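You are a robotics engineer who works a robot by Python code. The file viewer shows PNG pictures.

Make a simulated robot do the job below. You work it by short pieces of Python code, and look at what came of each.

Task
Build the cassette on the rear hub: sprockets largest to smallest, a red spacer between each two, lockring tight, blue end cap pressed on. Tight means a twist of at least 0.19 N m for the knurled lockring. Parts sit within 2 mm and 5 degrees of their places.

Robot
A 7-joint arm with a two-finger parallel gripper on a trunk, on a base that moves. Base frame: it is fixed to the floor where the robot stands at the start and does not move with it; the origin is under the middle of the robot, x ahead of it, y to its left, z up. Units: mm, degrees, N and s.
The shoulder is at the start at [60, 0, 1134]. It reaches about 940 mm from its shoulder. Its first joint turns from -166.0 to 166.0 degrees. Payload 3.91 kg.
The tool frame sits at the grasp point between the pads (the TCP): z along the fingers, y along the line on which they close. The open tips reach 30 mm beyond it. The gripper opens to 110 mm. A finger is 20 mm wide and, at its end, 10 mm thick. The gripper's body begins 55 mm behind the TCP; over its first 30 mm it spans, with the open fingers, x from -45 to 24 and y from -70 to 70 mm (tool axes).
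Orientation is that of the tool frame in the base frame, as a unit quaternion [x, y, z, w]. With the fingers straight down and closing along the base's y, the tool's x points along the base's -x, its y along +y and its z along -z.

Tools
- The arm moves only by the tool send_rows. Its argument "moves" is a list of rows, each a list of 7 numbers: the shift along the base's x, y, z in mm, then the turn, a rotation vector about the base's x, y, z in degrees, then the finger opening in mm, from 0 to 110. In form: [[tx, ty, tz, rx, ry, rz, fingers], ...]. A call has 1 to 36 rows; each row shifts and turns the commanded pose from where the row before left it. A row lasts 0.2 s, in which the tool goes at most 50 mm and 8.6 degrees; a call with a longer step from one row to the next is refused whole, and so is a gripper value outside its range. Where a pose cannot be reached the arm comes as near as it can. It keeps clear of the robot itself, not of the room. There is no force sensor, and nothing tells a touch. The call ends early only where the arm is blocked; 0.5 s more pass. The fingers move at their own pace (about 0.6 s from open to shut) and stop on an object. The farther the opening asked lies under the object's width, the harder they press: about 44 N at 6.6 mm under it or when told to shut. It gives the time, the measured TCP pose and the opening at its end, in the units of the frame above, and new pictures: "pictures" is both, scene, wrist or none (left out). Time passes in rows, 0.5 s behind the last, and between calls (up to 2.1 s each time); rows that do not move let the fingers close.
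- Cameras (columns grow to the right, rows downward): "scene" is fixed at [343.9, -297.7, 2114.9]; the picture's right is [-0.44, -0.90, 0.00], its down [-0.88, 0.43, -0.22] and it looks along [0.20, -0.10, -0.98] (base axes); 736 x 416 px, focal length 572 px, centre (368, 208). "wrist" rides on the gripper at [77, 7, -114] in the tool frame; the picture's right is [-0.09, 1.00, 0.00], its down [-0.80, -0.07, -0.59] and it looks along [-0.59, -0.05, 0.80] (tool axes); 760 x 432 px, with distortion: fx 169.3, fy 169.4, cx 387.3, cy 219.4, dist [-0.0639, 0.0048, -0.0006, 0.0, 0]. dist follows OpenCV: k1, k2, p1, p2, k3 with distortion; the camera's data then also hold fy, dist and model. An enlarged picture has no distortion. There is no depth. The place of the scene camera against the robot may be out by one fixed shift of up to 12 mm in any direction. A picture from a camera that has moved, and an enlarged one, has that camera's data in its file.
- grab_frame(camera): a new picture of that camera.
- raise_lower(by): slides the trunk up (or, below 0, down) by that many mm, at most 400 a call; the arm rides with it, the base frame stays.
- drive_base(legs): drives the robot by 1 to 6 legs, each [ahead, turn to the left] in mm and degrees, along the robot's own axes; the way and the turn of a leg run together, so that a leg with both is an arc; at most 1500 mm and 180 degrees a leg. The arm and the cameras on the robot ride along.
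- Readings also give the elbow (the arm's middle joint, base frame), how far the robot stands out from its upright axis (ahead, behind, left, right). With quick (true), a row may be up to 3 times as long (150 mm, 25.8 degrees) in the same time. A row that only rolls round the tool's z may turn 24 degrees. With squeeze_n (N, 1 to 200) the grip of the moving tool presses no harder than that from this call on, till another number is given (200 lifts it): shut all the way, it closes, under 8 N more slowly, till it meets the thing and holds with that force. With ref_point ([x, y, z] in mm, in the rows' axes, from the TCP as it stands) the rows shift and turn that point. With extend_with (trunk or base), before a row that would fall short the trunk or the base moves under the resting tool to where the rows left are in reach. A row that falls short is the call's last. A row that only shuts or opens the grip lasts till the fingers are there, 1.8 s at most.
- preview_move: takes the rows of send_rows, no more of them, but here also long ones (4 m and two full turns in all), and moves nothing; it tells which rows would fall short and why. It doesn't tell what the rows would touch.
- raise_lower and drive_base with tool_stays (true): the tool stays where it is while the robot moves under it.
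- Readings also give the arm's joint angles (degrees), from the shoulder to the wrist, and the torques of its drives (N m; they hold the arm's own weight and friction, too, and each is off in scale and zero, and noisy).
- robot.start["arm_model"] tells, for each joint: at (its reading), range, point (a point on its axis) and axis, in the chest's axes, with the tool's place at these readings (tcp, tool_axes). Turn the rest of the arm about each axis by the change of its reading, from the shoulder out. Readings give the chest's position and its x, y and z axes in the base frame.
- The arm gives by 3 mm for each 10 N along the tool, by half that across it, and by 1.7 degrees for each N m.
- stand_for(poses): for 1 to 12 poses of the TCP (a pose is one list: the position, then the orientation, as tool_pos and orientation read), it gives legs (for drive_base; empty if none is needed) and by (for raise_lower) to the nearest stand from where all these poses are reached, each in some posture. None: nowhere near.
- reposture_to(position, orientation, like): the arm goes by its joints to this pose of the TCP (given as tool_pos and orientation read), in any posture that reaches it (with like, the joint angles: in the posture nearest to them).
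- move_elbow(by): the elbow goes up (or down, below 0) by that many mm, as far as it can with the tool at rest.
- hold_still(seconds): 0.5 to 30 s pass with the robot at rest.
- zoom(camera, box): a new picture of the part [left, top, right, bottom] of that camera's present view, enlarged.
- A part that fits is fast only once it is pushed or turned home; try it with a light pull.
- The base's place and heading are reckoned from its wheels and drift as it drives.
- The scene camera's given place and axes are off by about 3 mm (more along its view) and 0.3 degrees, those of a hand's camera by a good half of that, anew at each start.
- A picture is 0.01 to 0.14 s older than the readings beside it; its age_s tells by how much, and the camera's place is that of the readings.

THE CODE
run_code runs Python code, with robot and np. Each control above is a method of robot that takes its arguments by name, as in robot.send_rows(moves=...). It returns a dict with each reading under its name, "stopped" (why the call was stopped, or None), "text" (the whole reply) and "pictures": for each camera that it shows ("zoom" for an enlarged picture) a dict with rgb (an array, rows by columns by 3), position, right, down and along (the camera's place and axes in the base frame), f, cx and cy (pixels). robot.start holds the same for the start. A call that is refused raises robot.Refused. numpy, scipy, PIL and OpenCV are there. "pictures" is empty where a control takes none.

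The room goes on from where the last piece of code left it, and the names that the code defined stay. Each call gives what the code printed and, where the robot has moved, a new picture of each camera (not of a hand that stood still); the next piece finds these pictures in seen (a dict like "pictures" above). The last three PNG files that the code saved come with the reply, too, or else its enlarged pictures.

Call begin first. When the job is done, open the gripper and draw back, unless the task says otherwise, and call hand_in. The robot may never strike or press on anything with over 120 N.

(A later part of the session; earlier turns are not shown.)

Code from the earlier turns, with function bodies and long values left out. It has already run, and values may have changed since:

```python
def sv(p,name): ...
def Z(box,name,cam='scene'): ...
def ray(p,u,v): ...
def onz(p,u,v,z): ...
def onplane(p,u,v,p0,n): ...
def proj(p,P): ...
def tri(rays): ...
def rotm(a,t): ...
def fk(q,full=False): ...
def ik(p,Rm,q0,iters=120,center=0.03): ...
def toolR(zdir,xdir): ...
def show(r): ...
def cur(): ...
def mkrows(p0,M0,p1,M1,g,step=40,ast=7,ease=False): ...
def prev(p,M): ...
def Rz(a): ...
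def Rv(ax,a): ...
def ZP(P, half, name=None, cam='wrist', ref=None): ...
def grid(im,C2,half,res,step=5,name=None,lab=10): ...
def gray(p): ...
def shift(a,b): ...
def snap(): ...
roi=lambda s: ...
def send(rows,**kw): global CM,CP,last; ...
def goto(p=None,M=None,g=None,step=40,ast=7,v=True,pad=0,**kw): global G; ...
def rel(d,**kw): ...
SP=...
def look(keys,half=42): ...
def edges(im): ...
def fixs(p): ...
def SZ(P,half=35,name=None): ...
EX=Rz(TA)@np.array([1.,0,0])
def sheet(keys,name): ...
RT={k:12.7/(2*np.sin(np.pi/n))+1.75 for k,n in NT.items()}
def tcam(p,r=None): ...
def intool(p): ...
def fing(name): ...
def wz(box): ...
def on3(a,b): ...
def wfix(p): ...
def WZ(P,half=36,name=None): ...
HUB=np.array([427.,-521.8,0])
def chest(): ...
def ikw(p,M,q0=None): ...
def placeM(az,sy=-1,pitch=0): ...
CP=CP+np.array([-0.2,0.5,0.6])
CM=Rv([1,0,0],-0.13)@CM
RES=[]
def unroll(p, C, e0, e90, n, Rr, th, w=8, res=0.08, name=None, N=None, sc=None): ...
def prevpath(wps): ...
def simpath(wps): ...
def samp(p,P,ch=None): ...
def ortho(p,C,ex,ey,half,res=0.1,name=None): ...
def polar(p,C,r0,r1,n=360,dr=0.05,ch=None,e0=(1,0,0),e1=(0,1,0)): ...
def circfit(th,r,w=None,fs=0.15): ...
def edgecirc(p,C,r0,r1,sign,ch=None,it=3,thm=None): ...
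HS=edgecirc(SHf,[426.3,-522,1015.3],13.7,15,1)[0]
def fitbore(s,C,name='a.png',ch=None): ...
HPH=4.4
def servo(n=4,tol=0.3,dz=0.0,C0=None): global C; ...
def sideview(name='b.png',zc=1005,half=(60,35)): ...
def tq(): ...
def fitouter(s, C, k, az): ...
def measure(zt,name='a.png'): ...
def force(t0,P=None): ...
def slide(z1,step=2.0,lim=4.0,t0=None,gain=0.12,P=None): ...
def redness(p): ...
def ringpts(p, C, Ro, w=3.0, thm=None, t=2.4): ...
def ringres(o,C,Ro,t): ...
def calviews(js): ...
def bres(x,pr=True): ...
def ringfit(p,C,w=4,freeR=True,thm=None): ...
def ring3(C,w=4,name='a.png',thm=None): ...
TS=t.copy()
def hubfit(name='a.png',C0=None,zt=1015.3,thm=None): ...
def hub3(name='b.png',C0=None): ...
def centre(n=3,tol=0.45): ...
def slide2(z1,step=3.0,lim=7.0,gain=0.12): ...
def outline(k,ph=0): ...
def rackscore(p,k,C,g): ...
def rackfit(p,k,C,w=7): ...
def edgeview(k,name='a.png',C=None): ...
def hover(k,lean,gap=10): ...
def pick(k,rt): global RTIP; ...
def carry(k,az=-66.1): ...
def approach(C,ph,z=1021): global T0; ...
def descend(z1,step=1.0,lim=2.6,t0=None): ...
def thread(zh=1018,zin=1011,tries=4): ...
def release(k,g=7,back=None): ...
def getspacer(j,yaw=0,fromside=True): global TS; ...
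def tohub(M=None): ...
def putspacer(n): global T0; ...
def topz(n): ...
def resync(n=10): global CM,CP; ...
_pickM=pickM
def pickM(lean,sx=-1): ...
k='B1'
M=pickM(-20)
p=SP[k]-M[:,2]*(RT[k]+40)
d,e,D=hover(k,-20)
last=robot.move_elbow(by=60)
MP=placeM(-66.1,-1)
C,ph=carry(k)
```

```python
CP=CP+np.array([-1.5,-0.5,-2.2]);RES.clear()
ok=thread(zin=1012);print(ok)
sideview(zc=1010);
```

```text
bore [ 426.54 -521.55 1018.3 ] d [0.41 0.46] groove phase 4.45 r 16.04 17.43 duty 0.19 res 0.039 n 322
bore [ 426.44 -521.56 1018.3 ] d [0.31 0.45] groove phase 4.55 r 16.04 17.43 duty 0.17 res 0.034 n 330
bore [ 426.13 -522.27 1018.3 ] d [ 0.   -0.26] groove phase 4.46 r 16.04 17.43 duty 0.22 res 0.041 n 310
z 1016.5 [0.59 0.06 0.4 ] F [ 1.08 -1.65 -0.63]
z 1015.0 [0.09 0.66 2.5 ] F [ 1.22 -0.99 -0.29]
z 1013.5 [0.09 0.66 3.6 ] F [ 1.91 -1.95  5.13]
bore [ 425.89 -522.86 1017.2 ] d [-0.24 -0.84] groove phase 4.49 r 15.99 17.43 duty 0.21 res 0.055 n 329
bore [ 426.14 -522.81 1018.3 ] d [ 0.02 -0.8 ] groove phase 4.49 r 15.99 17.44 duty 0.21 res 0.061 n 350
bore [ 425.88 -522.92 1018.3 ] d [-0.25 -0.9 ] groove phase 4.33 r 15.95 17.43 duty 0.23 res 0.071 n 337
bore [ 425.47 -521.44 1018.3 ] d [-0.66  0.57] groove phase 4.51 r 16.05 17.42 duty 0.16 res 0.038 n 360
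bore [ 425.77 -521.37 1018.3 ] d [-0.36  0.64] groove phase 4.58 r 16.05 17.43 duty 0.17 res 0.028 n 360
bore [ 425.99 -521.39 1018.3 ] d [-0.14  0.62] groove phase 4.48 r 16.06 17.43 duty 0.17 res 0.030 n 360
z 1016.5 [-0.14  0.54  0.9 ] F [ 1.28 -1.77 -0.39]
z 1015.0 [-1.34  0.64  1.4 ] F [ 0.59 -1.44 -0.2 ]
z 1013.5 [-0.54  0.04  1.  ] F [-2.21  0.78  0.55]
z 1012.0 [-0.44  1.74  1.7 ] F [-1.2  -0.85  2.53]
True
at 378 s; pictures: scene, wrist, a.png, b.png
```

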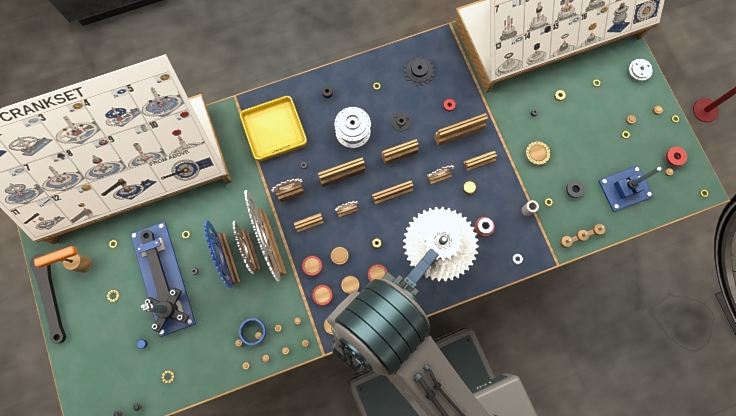

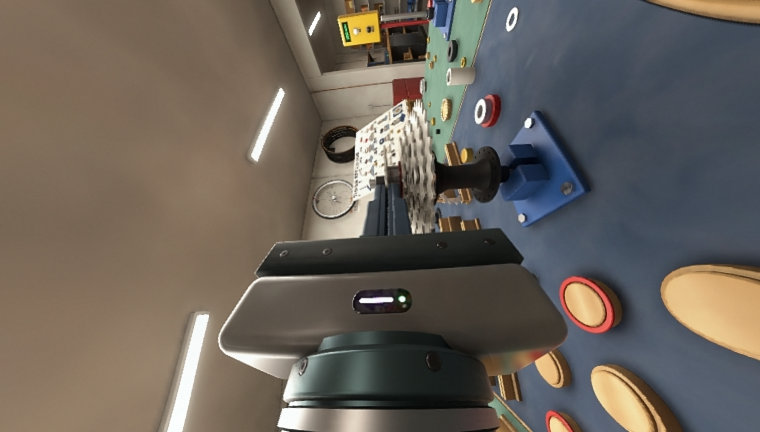

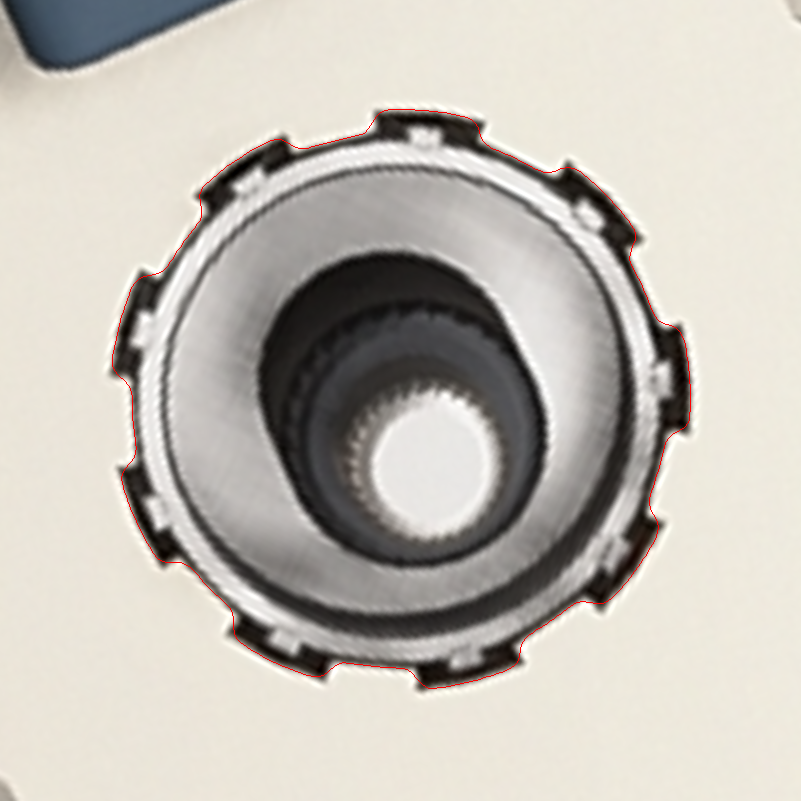

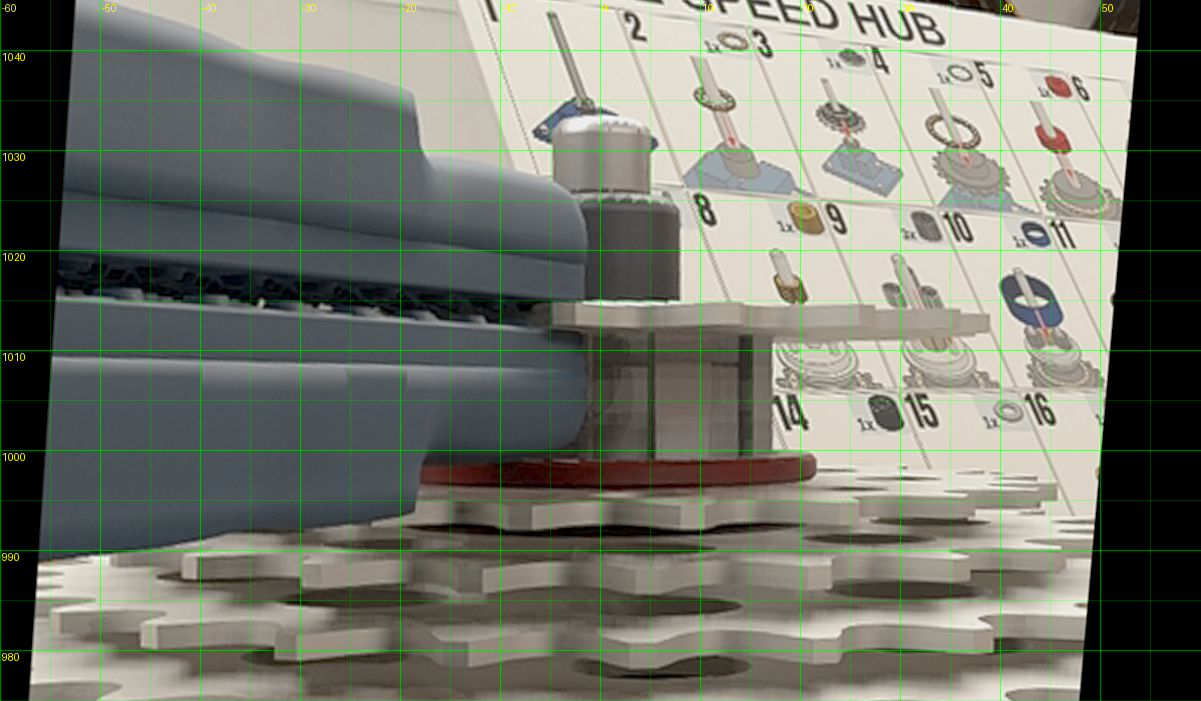

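```python
print(slide(1011.5,0.5))
release(k,g=6.5)
s=SZ(HUB+[0,0,1000],35,'c.png')
```

```text
z 1011.5 [0.7  1.04 0.4 ] F [-1.89 -0.68  0.96]
True
at [ 403.3 -469.6 1012.1] err [-0.6   0.64  0.6 ] ang [ 0.25 -0.03  0.02] g 5.7 q [-15.4, 47.7, 10.8, 138.6, -93.6, 98.1, 95.2] t 379.9
at [ 396.2 -452.6 1012.2] err [0.01 0.26 0.7 ] ang [ 0.25 -0.03  0.02] g 5.7 q [-17.4, 47.9, 12.4, 138.6, -90.4, 99.1, 95.7] t 381.4
[ 1.69 -2.18 -0.18]
at 381 s; pictures: scene, wrist, a.png, b.png, c.png
```

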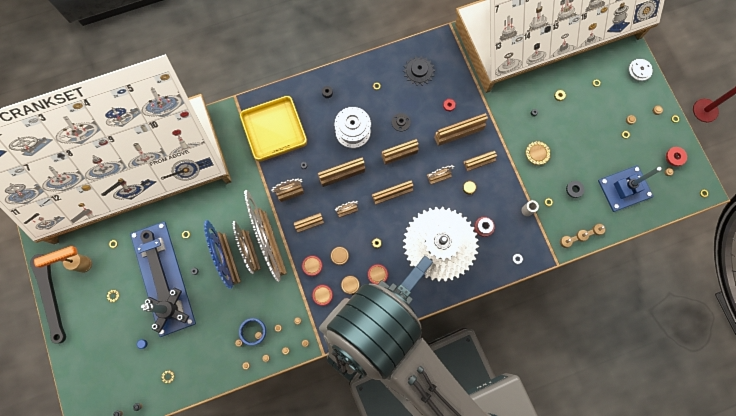

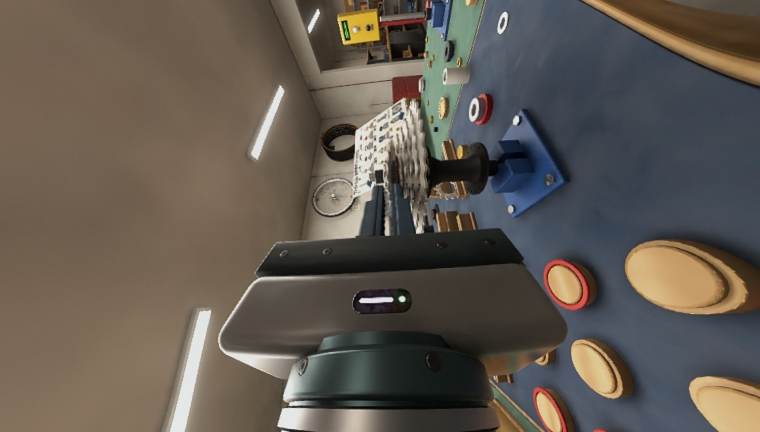

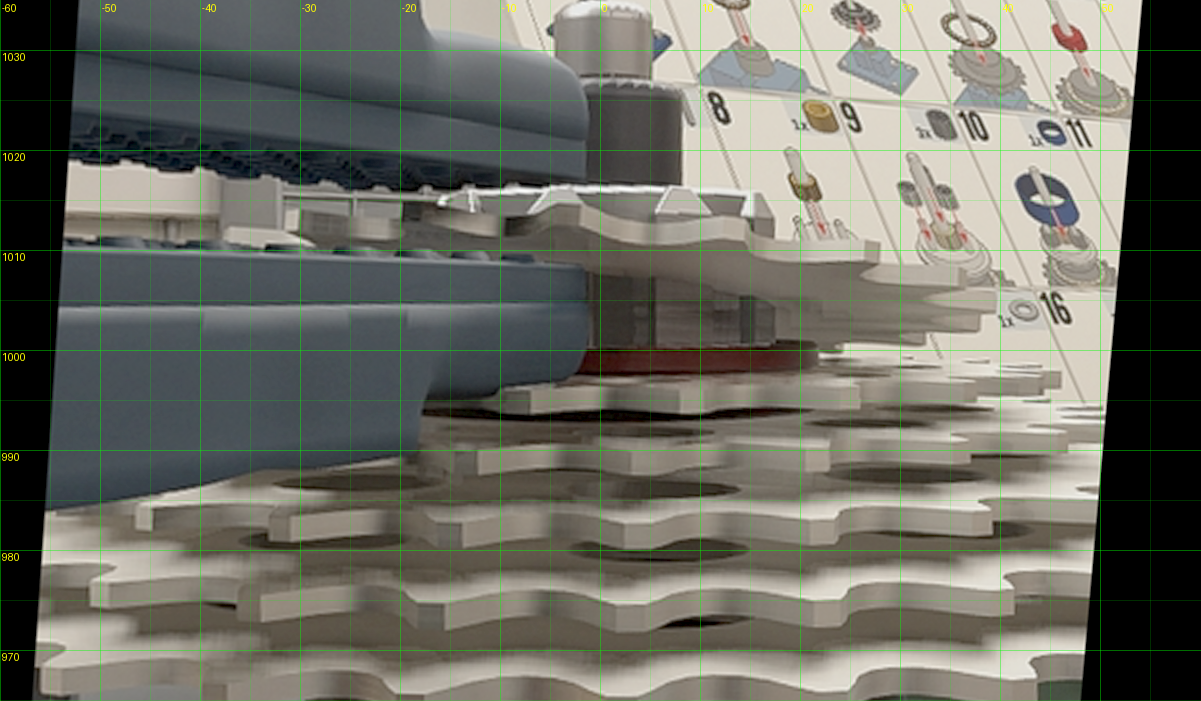

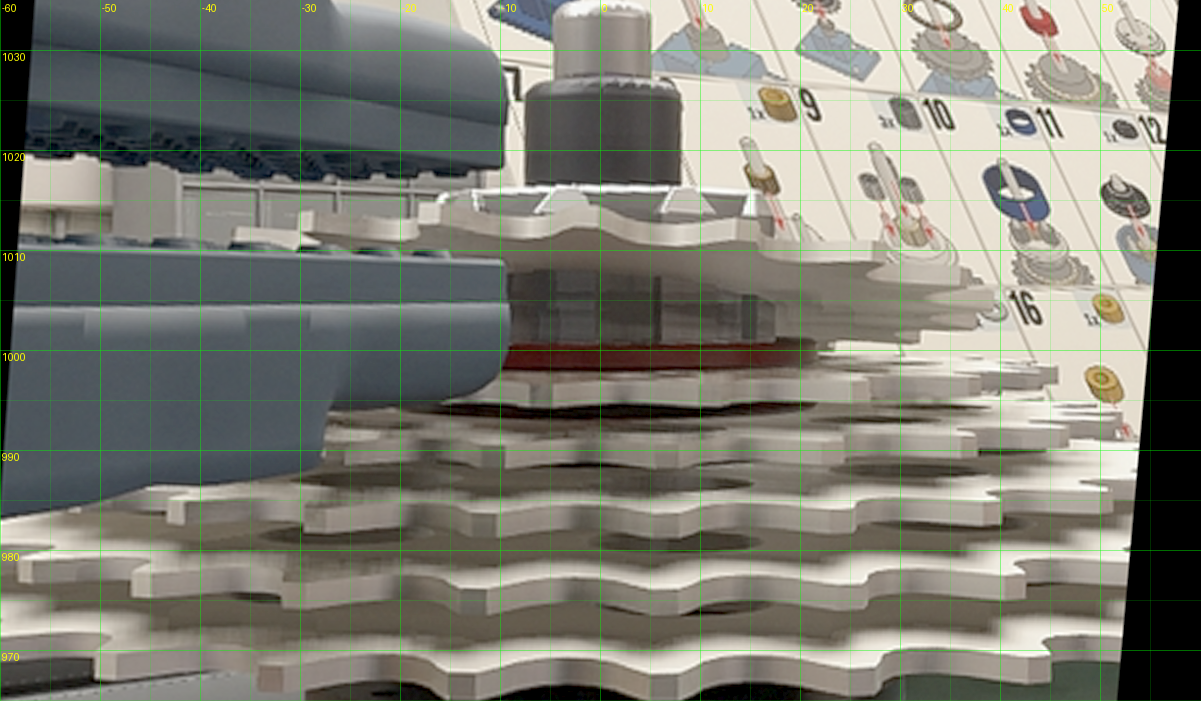

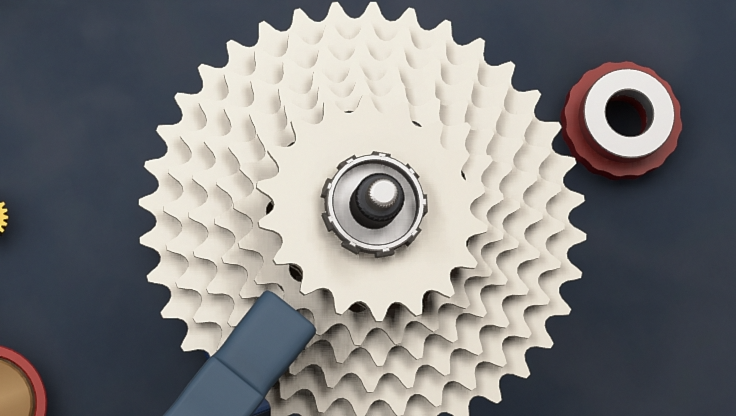

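```python
goto(g=0,v=False);rel([0,0,16],v=False)
goto(CP+CM[:,2]*16,step=8,pad=2);T0=tq()
for i in range(8):
    rel(np.array([0,0,-1.2])-CM[:,2]*(0.3 if i>2 else 0),v=False);F=force(T0);print(round(CP[2],1),F)
    if F[2]>3:break
sideview('a.png',zc=1010);
```

```text
at [ 401.6 -467.  1027.4] err [-1.07  0.49 -0.1 ] ang [ 0.18 -0.05  0.01] g 0.0 q [-14.8, 44.9, 12.1, 139.6, -93.1, 98.5, 93.2] t 383.6
1026.3 [ 0.1  -0.4  -0.05]
1025.1 [-0.04 -0.17 -0.07]
1023.9 [-0.11  0.18  0.18]
1022.7 [-0.38  0.71  0.19]
1021.5 [ 0.15 -0.26  0.26]
1020.3 [ 0.02  0.16 -0.09]
1019.1 [-0.2   0.61  0.31]
1017.9 [-0.2   0.33 -0.05]
at 387 s; pictures: scene, wrist, a.png
```

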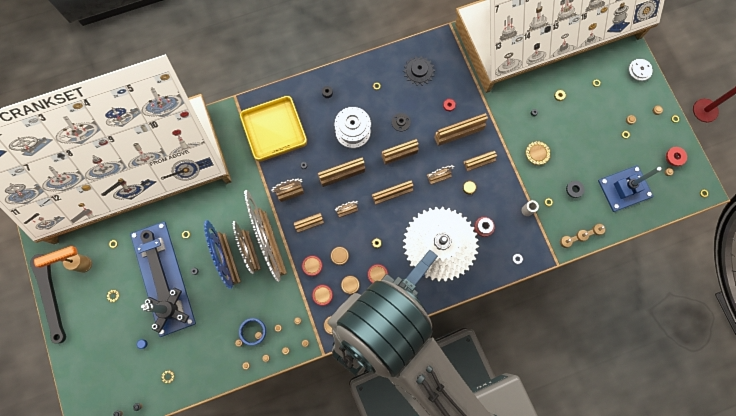

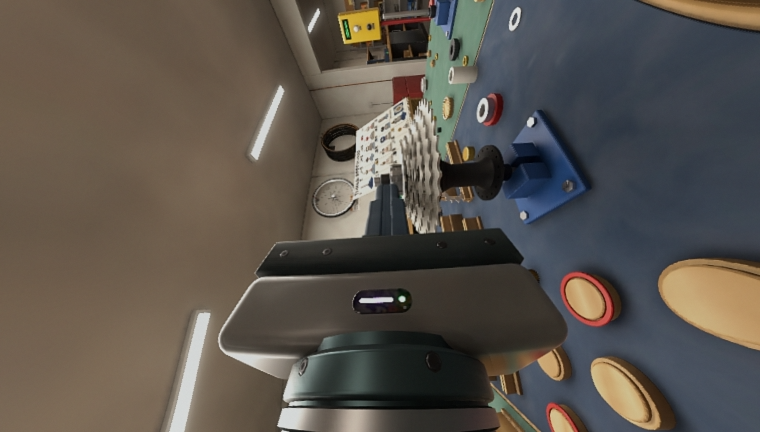

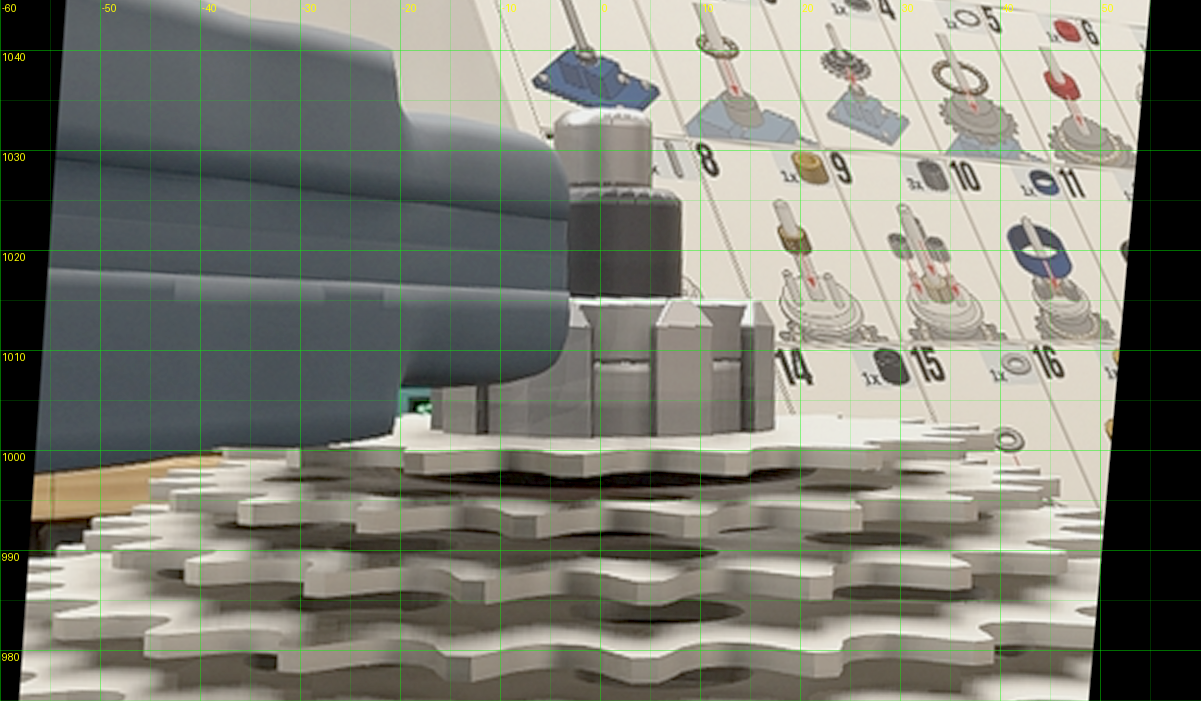

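```python
resync()
goto(CP-CM[:,2]*15+[0,0,30],v=False)
getspacer(5,yaw=-90);P=tohub()
assert np.linalg.norm((P-(CP+CM@TS))[:2])<1.3
putspacer(6);resync()
```

```text
resync [-0.72  0.3   2.15  0.18 -0.05  0.01]
at [ 439.  -388.5  902.4] err [-1.41  1.49 -2.6 ] ang [ 0.25  0.07 -0.29] g 52.6 q [5.4, 35.4, 11.7, 125.3, -18.2, 20.8, 113.6] t 395.5
ring [ 440.53 -391.22  860.3 ] R 21.69 (z by size 861.7) n 180 res 0.021
 in tool [-0.52  0.29 43.29] world [ 440.64 -390.53  861.71]
ring [ 439.86 -391.9   861.71] R 21.55 (z by size 862.0) n 180 res 0.043
 in tool [-1.26 -0.64 26.69] world [ 439.89 -391.73  862.02]
ring [ 439.88 -391.3   862.02] R 21.42 (z by size 861.5) n 180 res 0.046
 in tool [-0.09 -0.2  26.47] world [ 439.83 -391.56  861.53]
ring [ 439.64 -391.4   861.53] R 21.41 (z by size 861.0) n 180 res 0.048
 in tool [-0.19 -0.28 26.5 ] world [ 439.58 -391.71  860.96]
ring [ 439.16 -392.26  860.96] R 21.59 (z by size 861.6) n 180 res 0.046
 in tool [-0.3  -0.4  25.35] world [ 439.22 -391.94  861.55]
at [ 439.7 -389.4  883.7] err [ 0.06  2.28 -3.2 ] ang [ 0.25  0.07 -0.29] g 41.9 q [4.7, 38.0, 10.9, 124.9, -20.2, 18.7, 115.5] t 399.7
ring [ 439.42 -392.09  886.55] R 21.46 (z by size 886.3) n 172 res 0.048
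 in tool [-0.57 -0.19 25.6 ] world [ 439.4  -392.23  886.3 ]
hub coarse [ 428.  -523.8] in [ 428.19 -523.68] 14.3 0.004 out [ 428.17 -523.69] 15.54 0.045
 hub rel. held part [  0.51  -1.92 -38.8 ]
at [ 427.3 -521.2 1042.9] err [-0.21  2.22 -3.4 ] ang [ 0.12  0.11 -0.2 ] g 41.9 q [41.7, 19.9, 32.1, 121.2, -15.2, 43.1, 2.5] t 407.2
hub coarse [ 428.2 -523.6] in [ 428.61 -523.73] 14.43 0.022 out [ 428.59 -523.73] 15.67 0.025
 hub rel. held part [-0.26  0.07 -3.88]
z 1044.3 [-0.91  1.52 -1.4 ] F [-0.01  0.16  0.09]
z 1042.3 [-0.61  0.5  -0.9 ] F [-0.02  0.39  1.62]
z 1040.3 [ 0.89  1.75 -1.4 ] F [-0.03  0.99  1.05]
z 1038.3 [-0.41  1.63 -1.1 ] F [-0.06  0.1   0.96]
z 1036.3 [ 0.2   2.22 -1.6 ] F [ 0.44 -0.25 -0.22]
z 1034.9 [-0.65  0.85 -0.4 ] F [ 0.27 -0.41 -0.2 ]
z 1033.6 [-0.39  1.7  -0.3 ] F [0.46 1.24 2.54]
z 1033.1 [-0.44  1.45  0.2 ] F [1.4  1.76 1.44]
True
at [ 427.1 -521.8 1033.2] err [-0.54  1.35  0.1 ] ang [ 0.23 -0.01 -0.2 ] g 50.2 q [41.0, 21.0, 31.4, 121.9, -16.2, 41.3, 3.3] t 412.1
at [ 427.6 -522.2 1084.9] err [-0.04  0.95 -0.1 ] ang [ 0.23 -0.01 -0.2 ] g 49.8 q [43.4, 15.4, 33.4, 118.8, -11.0, 48.9, -1.3] t 413.1
resync [-0.42  1.48 -0.65  0.12  0.11 -0.09]
at 413 s; pictures: scene, wrist, a.png, b.png, c.png
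```

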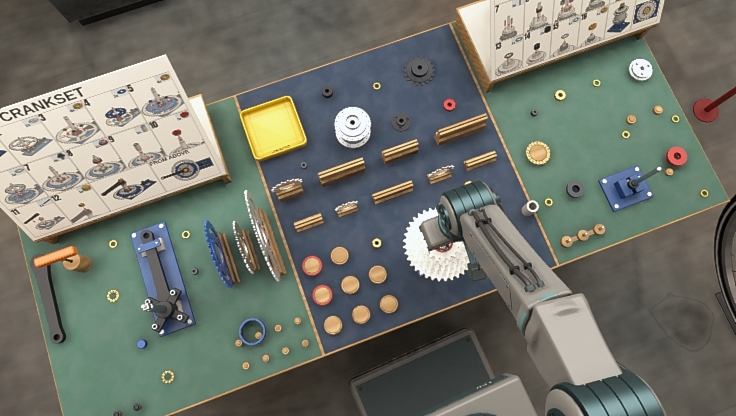

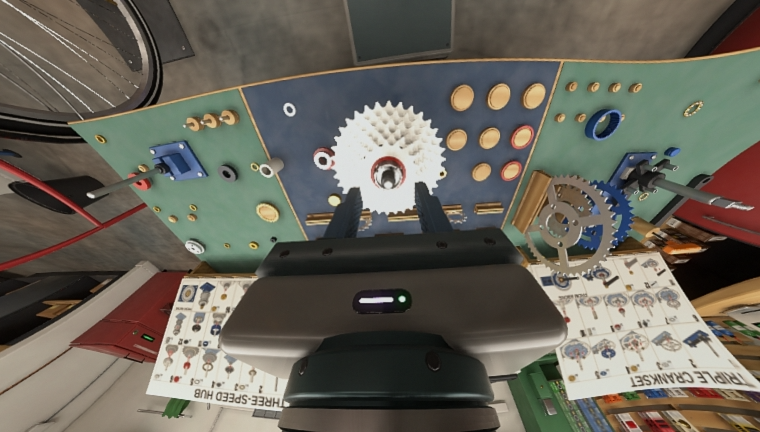

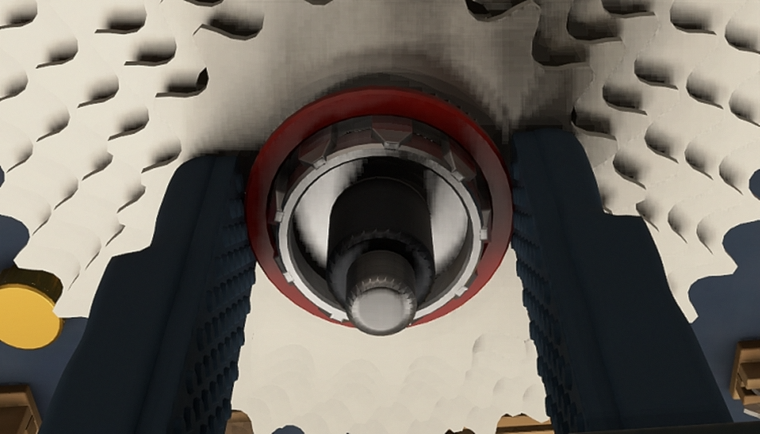

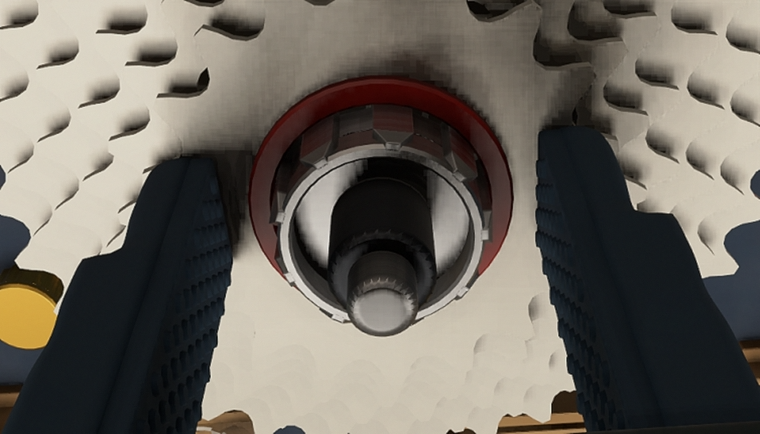

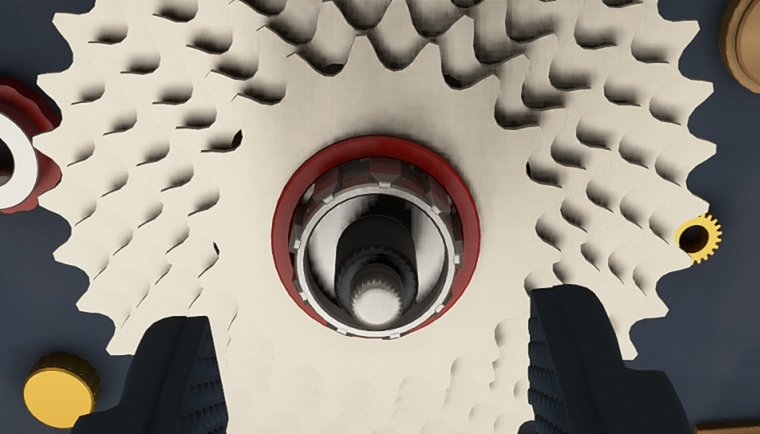

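```python
k='A1';SP[k]=SP[k]+4*EX;M=pickM(-20);p=SP[k]-M[:,2]*(RT[k]+40)
prevpath([([p[0],p[1],1085],M),(p,M),(p+M[:,2]*22,M),(p+[0,0,110],M)])
last=robot.move_elbow(by=40);print(last['elbow'],last['joint angles'],cur()[0]-CP)
d,e,D=hover(k,-20)
```

```text
every row is in reach
[143.9, -482.3, 1489.2] [43.4, 15.5, 33.4, 118.8, -11.1, 48.9, -1.3] [-0.82 -0.23 -0.15]
at [ 688.9 -324.7  982.5] err [ 0.64 -0.83 -1.46] ang [-0.18  0.03 -0.27] g 29.7 q [21.2, 63.8, 50.8, 68.8, -28.9, 59.0, -66.0] t 418.7
view dir [ 0.06  0.67 -0.74] right [0.07 0.74 0.67] D 203.8
at 419 s; pictures: scene, wrist, a.png
```

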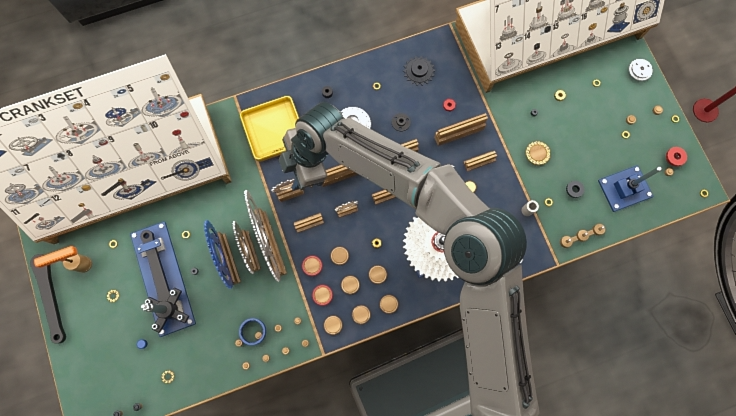

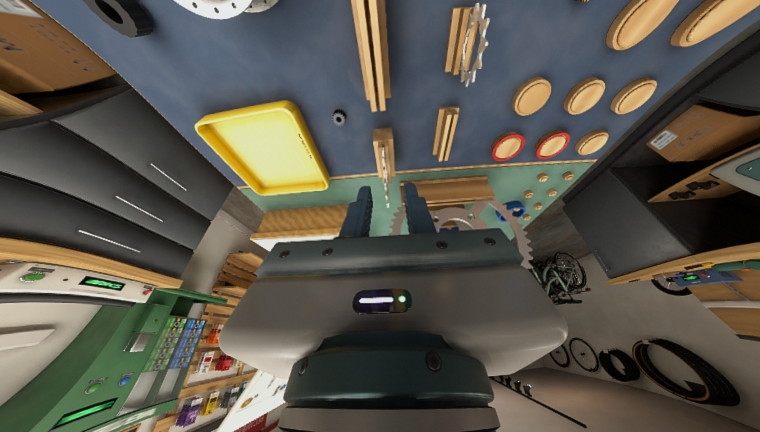

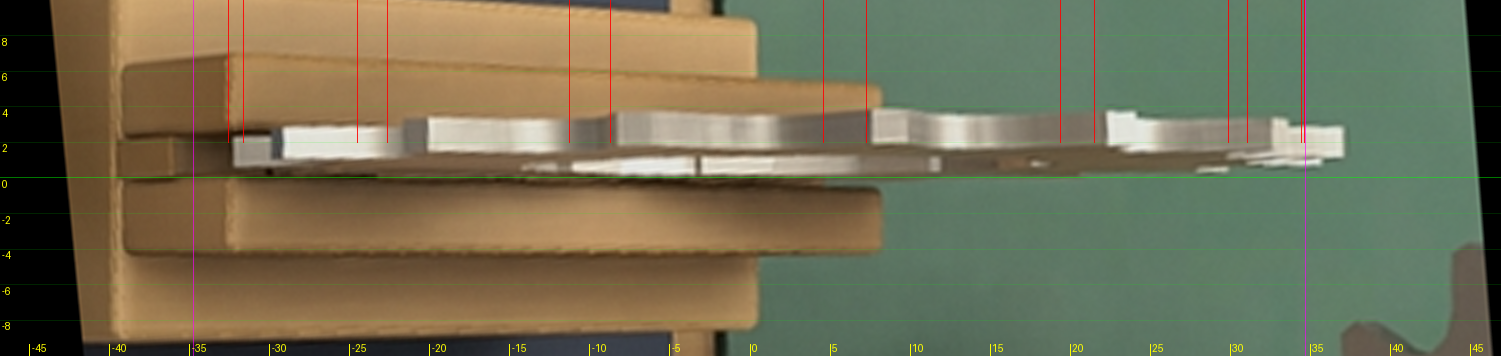

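```python
SP[k]=SP[k]+2.4*EX+2.45*e-1.1*d
rel(2.4*EX,v=False)
pick(k,24.0)
goto([570,-420,1140],v=False)
last=robot.move_elbow(by=60);print(last['elbow'],last['joint angles'],cur()[0]-CP)
C,ph=carry(k)
assert np.linalg.norm(C[:2]-HS[:2])<5 and abs(ph-HPH)<4
approach(C,ph,1023)
sideview(zc=1010);
```

```text
at [ 691.1 -317.9  966.4] err [-0.36 -1.79 -0.94] ang [-0.17  0.19 -0.24] g 29.7 q [19.8, 65.5, 50.0, 67.8, -29.3, 57.9, -65.9] t 419.9
at [ 691.1 -318.1  966.2] err [-0.36 -1.99 -1.14] ang [-0.17  0.16 -0.08] g 0.8 q [19.8, 65.5, 50.0, 67.8, -29.4, 57.9, -65.9] t 421.5
at [ 689.6 -316.7 1088.4] err [-1.86 -0.59  0.1 ] ang [-0.17  0.19 -0.24] g 0.8 q [20.1, 57.4, 54.5, 62.8, -26.0, 69.9, -64.7] t 424.5
Traceback (most recent call last):
  File "code79", line 4, in <module>
    pick(k,24.0)
    ~~~~^^^^^^^^
  File "code57", line 9, in pick
    assert 0.8<last['grip_width']<3,last['grip_width']
           ^^^^^^^^^^^^^^^^^^^^^^^^
AssertionError: 0.8
at 425 s; pictures: scene, wrist
```

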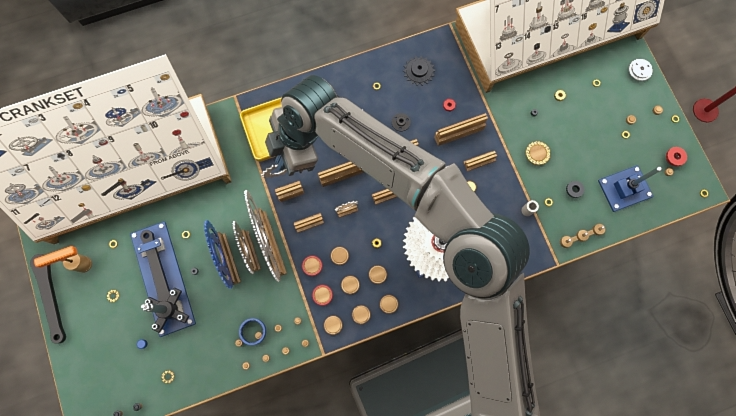

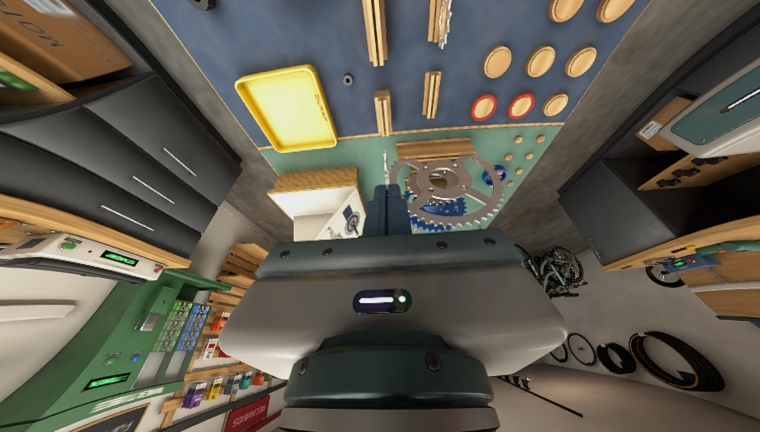

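```python
def pick(k,rt):
    global RTIP
    RTIP=rt;M=CM.copy()
    goto(SP[k]-M[:,2]*(rt+30),M,step=10,pad=1)
    goto(g=8,v=False);goto(g=0,pad=2,squeeze_n=200)
    rel([0,0,36],step=8,v=False)
    goto([CP[0],CP[1],max(CP[2]+20,1000+RT[k]+rt+30)],step=20)
    assert 0.2<last['grip_width']<3,last['grip_width']
goto([570,-420,1140],v=False)
last=robot.move_elbow(by=60);print(last['elbow'],last['joint angles'],cur()[0]-CP)
C,ph=carry(k)
assert np.linalg.norm(C[:2]-HS[:2])<5 and abs(ph-HPH)<4
approach(C,ph,1023)
sideview(zc=1010);
```

```text
[231.4, -483.0, 1454.5] [24.3, 28.3, 24.8, 90.7, 9.4, 63.5, -93.6] [-3.  -1.2 -1.6]
at [ 407.5 -472.4 1048.4] err [ 2.38  0.03 -1.6 ] ang [-0.16 -0.03 -0.07] g 0.8 q [-16.2, 41.0, 9.6, 140.2, -93.5, 96.4, 90.3] t 434.4
bore [ 429.11 -523.81 1050.5 ] d [ 2.99 -1.79] groove phase 4.42 r 16.01 17.41 duty 0.18 res 0.043 n 313
at [ 404.7 -471.6 1021.1] err [ 2.56 -0.96 -1.9 ] ang [-0.16 -0.03 -0.07] g 0.8 q [-16.7, 46.0, 9.0, 139.3, -93.5, 96.9, 94.5] t 435.7
bore [ 425.91 -523.75 1023.5 ] d [-0.22 -1.74] groove phase 4.60 r 15.96 17.39 duty 0.15 res 0.057 n 336
at 436 s; pictures: scene, wrist, c.png, a.png, b.png
```

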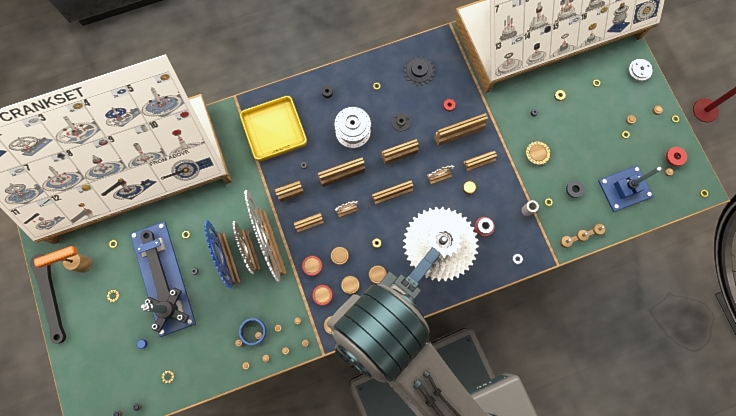

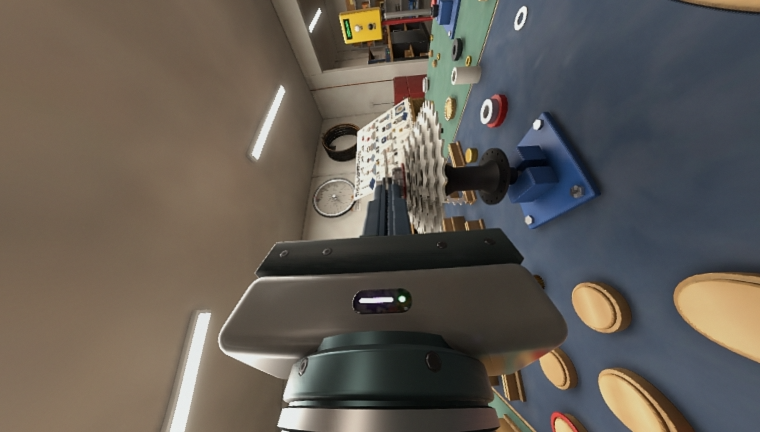

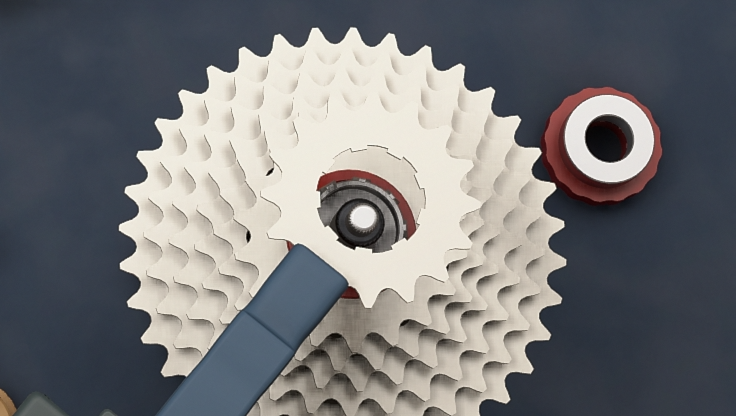

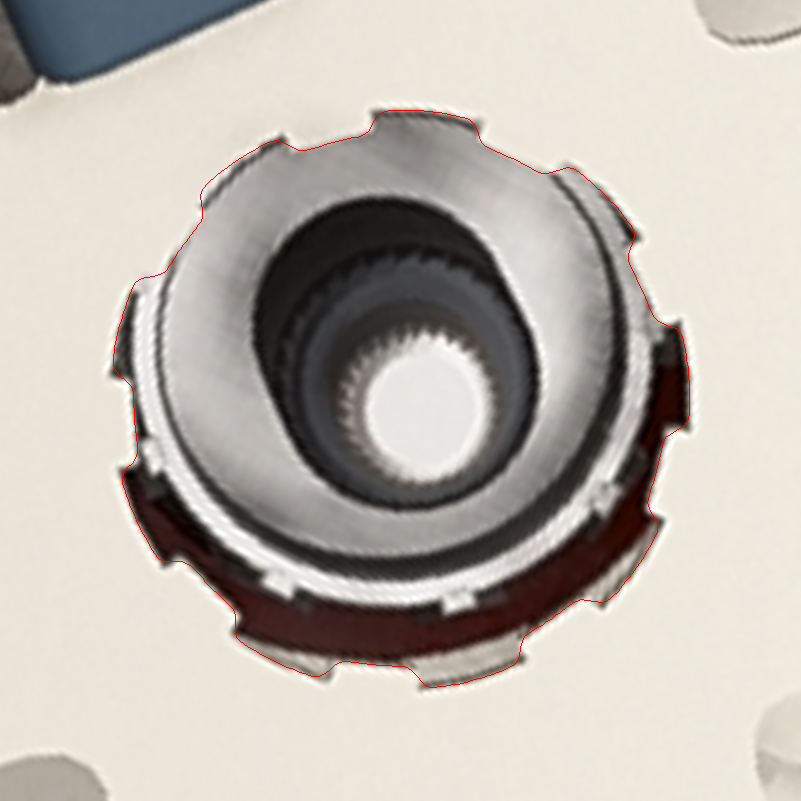

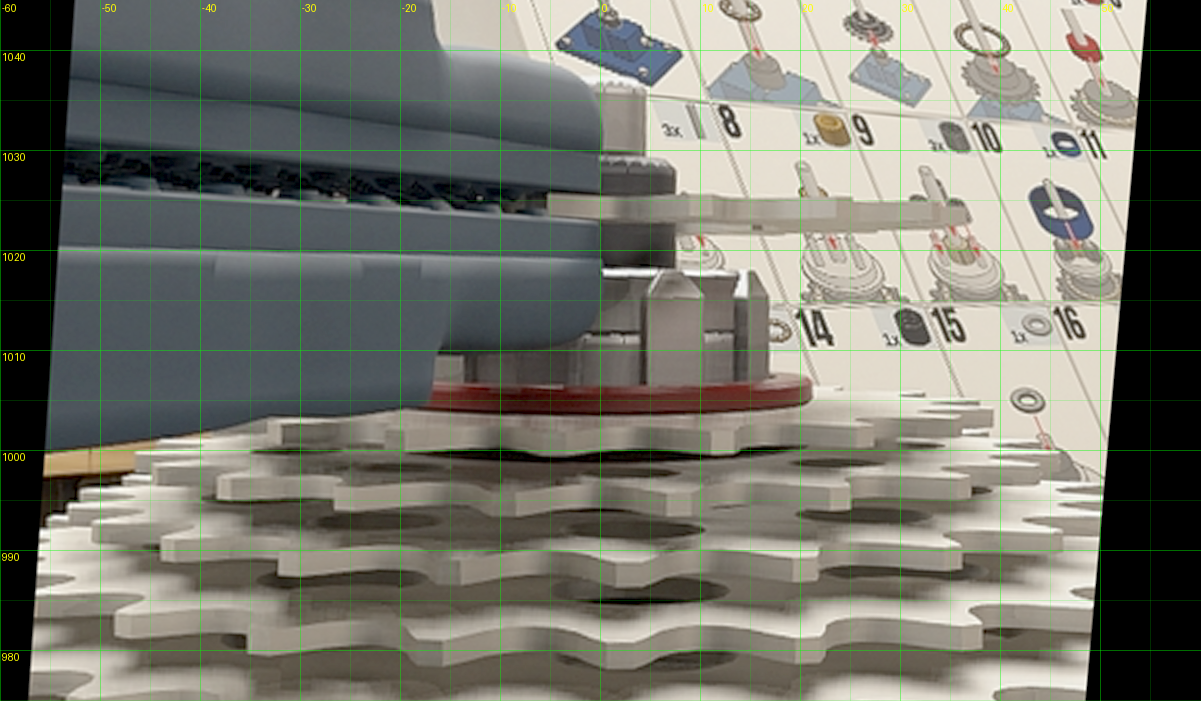

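```python
CP=CP+np.array([2.0,-0.5,-2.3]);RES.clear()
ok=thread(zin=1014);print(ok)
sideview(zc=1010);
```

```text
bore [ 426.06 -524.6  1018.3 ] d [-0.07 -2.58] groove phase 4.58 r 16.00 17.42 duty 0.15 res 0.052 n 342
bore [ 425.58 -522.79 1018.3 ] d [-0.55 -0.77] groove phase 4.62 r 15.98 17.44 duty 0.21 res 0.068 n 340
bore [ 425.84 -521.44 1018.3 ] d [-0.28  0.57] groove phase 4.49 r 16.06 17.44 duty 0.16 res 0.034 n 360
bore [ 425.68 -522.09 1018.3 ] d [-0.45 -0.07] groove phase 4.56 r 16.06 17.45 duty 0.19 res 0.048 n 327
bore [ 425.59 -522.26 1018.3 ] d [-0.54 -0.25] groove phase 4.36 r 16.05 17.46 duty 0.21 res 0.046 n 318
z 1016.5 [-1.47 -1.23  0.7 ] F [ 0.1  -0.08 -0.04]
z 1015.0 [-2.97 -0.53  2.6 ] F [ 0.88 -1.56 -0.21]
z 1014.0 [-0.87 -1.43  1.7 ] F [ 0.69 -0.56 -0.16]
True
at 441 s; pictures: scene, wrist, a.png, b.png
```

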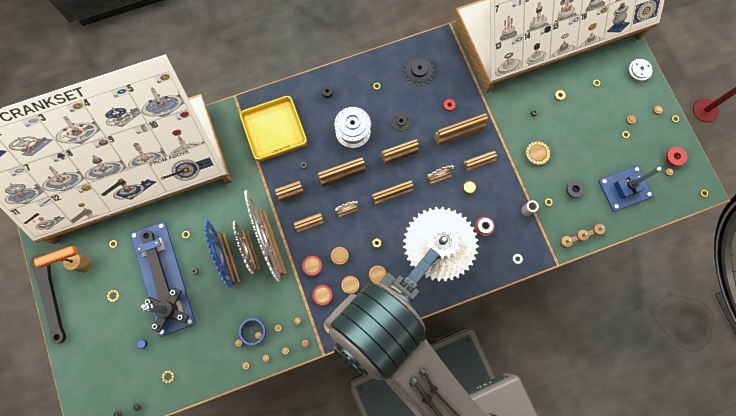

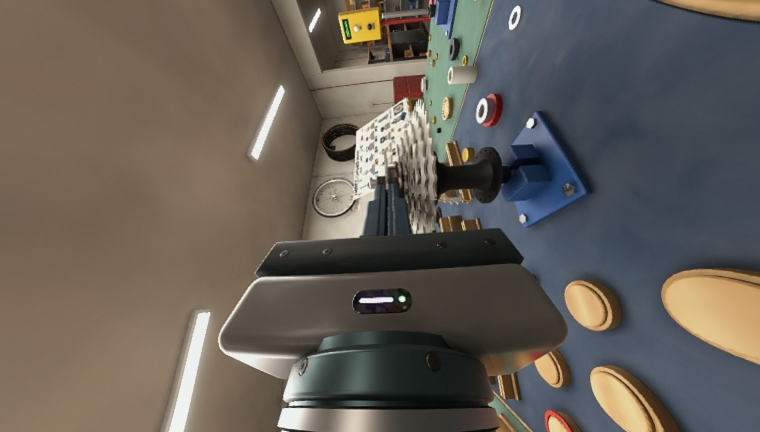

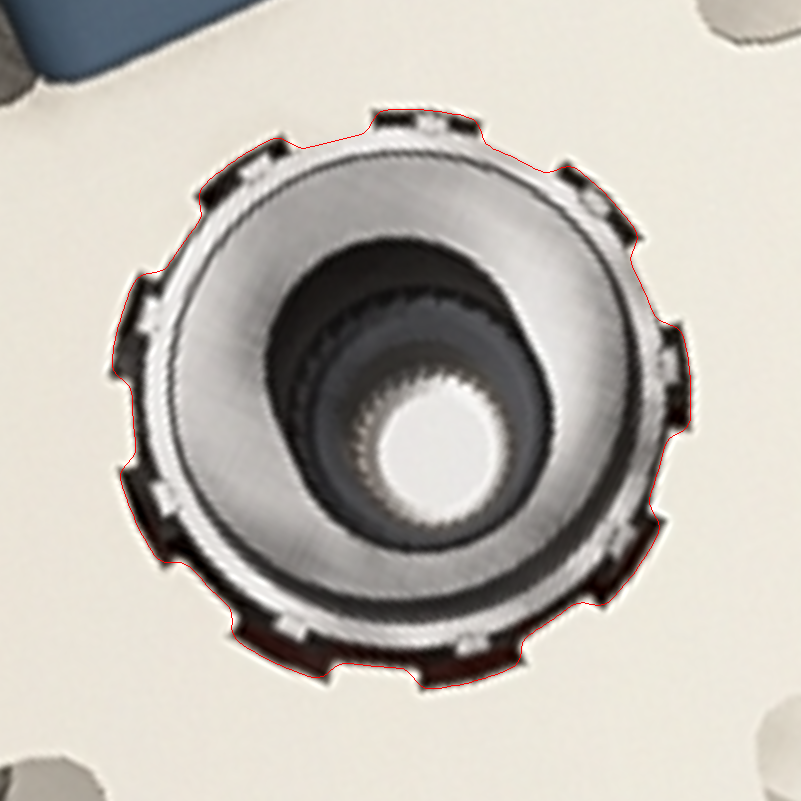

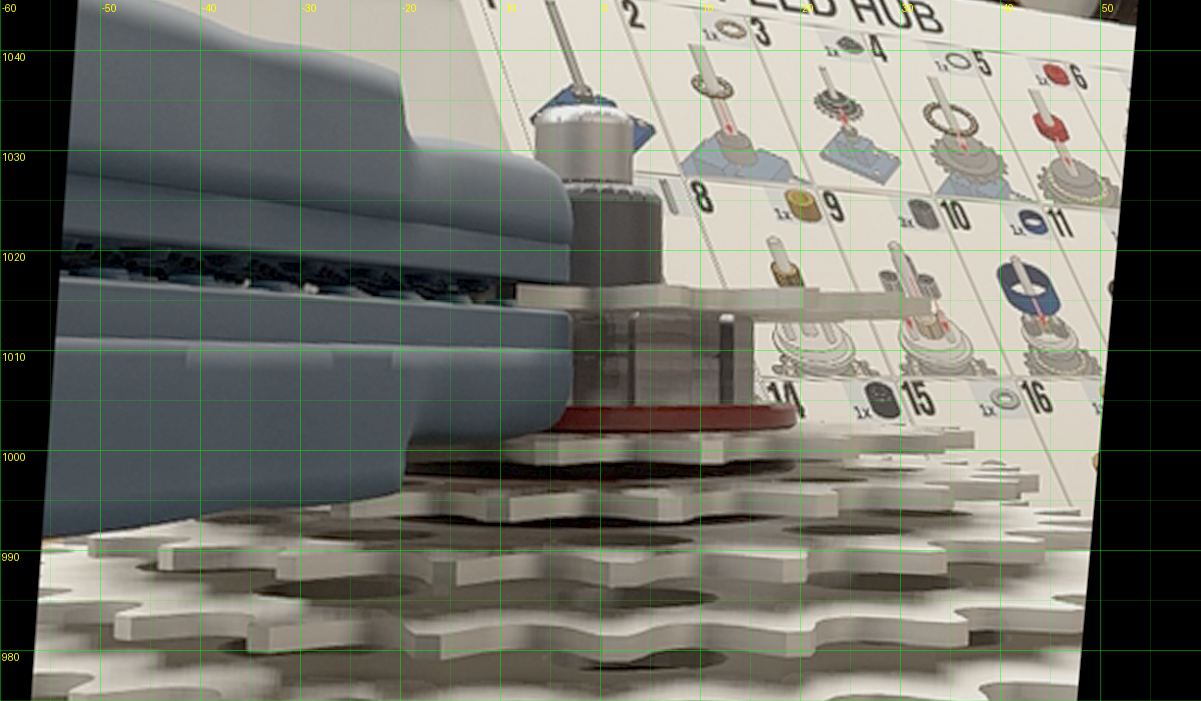

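```python
goto(CP+[0,0,1.0],g=5,pad=2);print(force(T0));sideview('a.png',zc=1010)
goto(CP-CM[:,2]*16,step=3,pad=2);print(force(T0));sideview('b.png',zc=1010)
s=SZ(HUB+[0,0,1010],35,'c.png')
```

```text
at [ 403.  -471.1 1016.2] err [-2.27 -1.83  1.2 ] ang [-0.16 -0.03 -0.07] g 5.4 q [-17.1, 47.1, 9.0, 138.8, -93.2, 97.0, 95.0] t 441.5
[ 0.4  -0.61  0.53]
at [ 396.4 -456.2 1015.3] err [-2.39 -1.56  0.3 ] ang [-0.1   0.06  0.18] g 5.5 q [-18.7, 47.2, 10.4, 138.9, -90.5, 97.8, 95.4] t 443.2
[ 0.5  -0.31 -0.06]
at 443 s; pictures: scene, wrist, a.png, b.png, c.png
```

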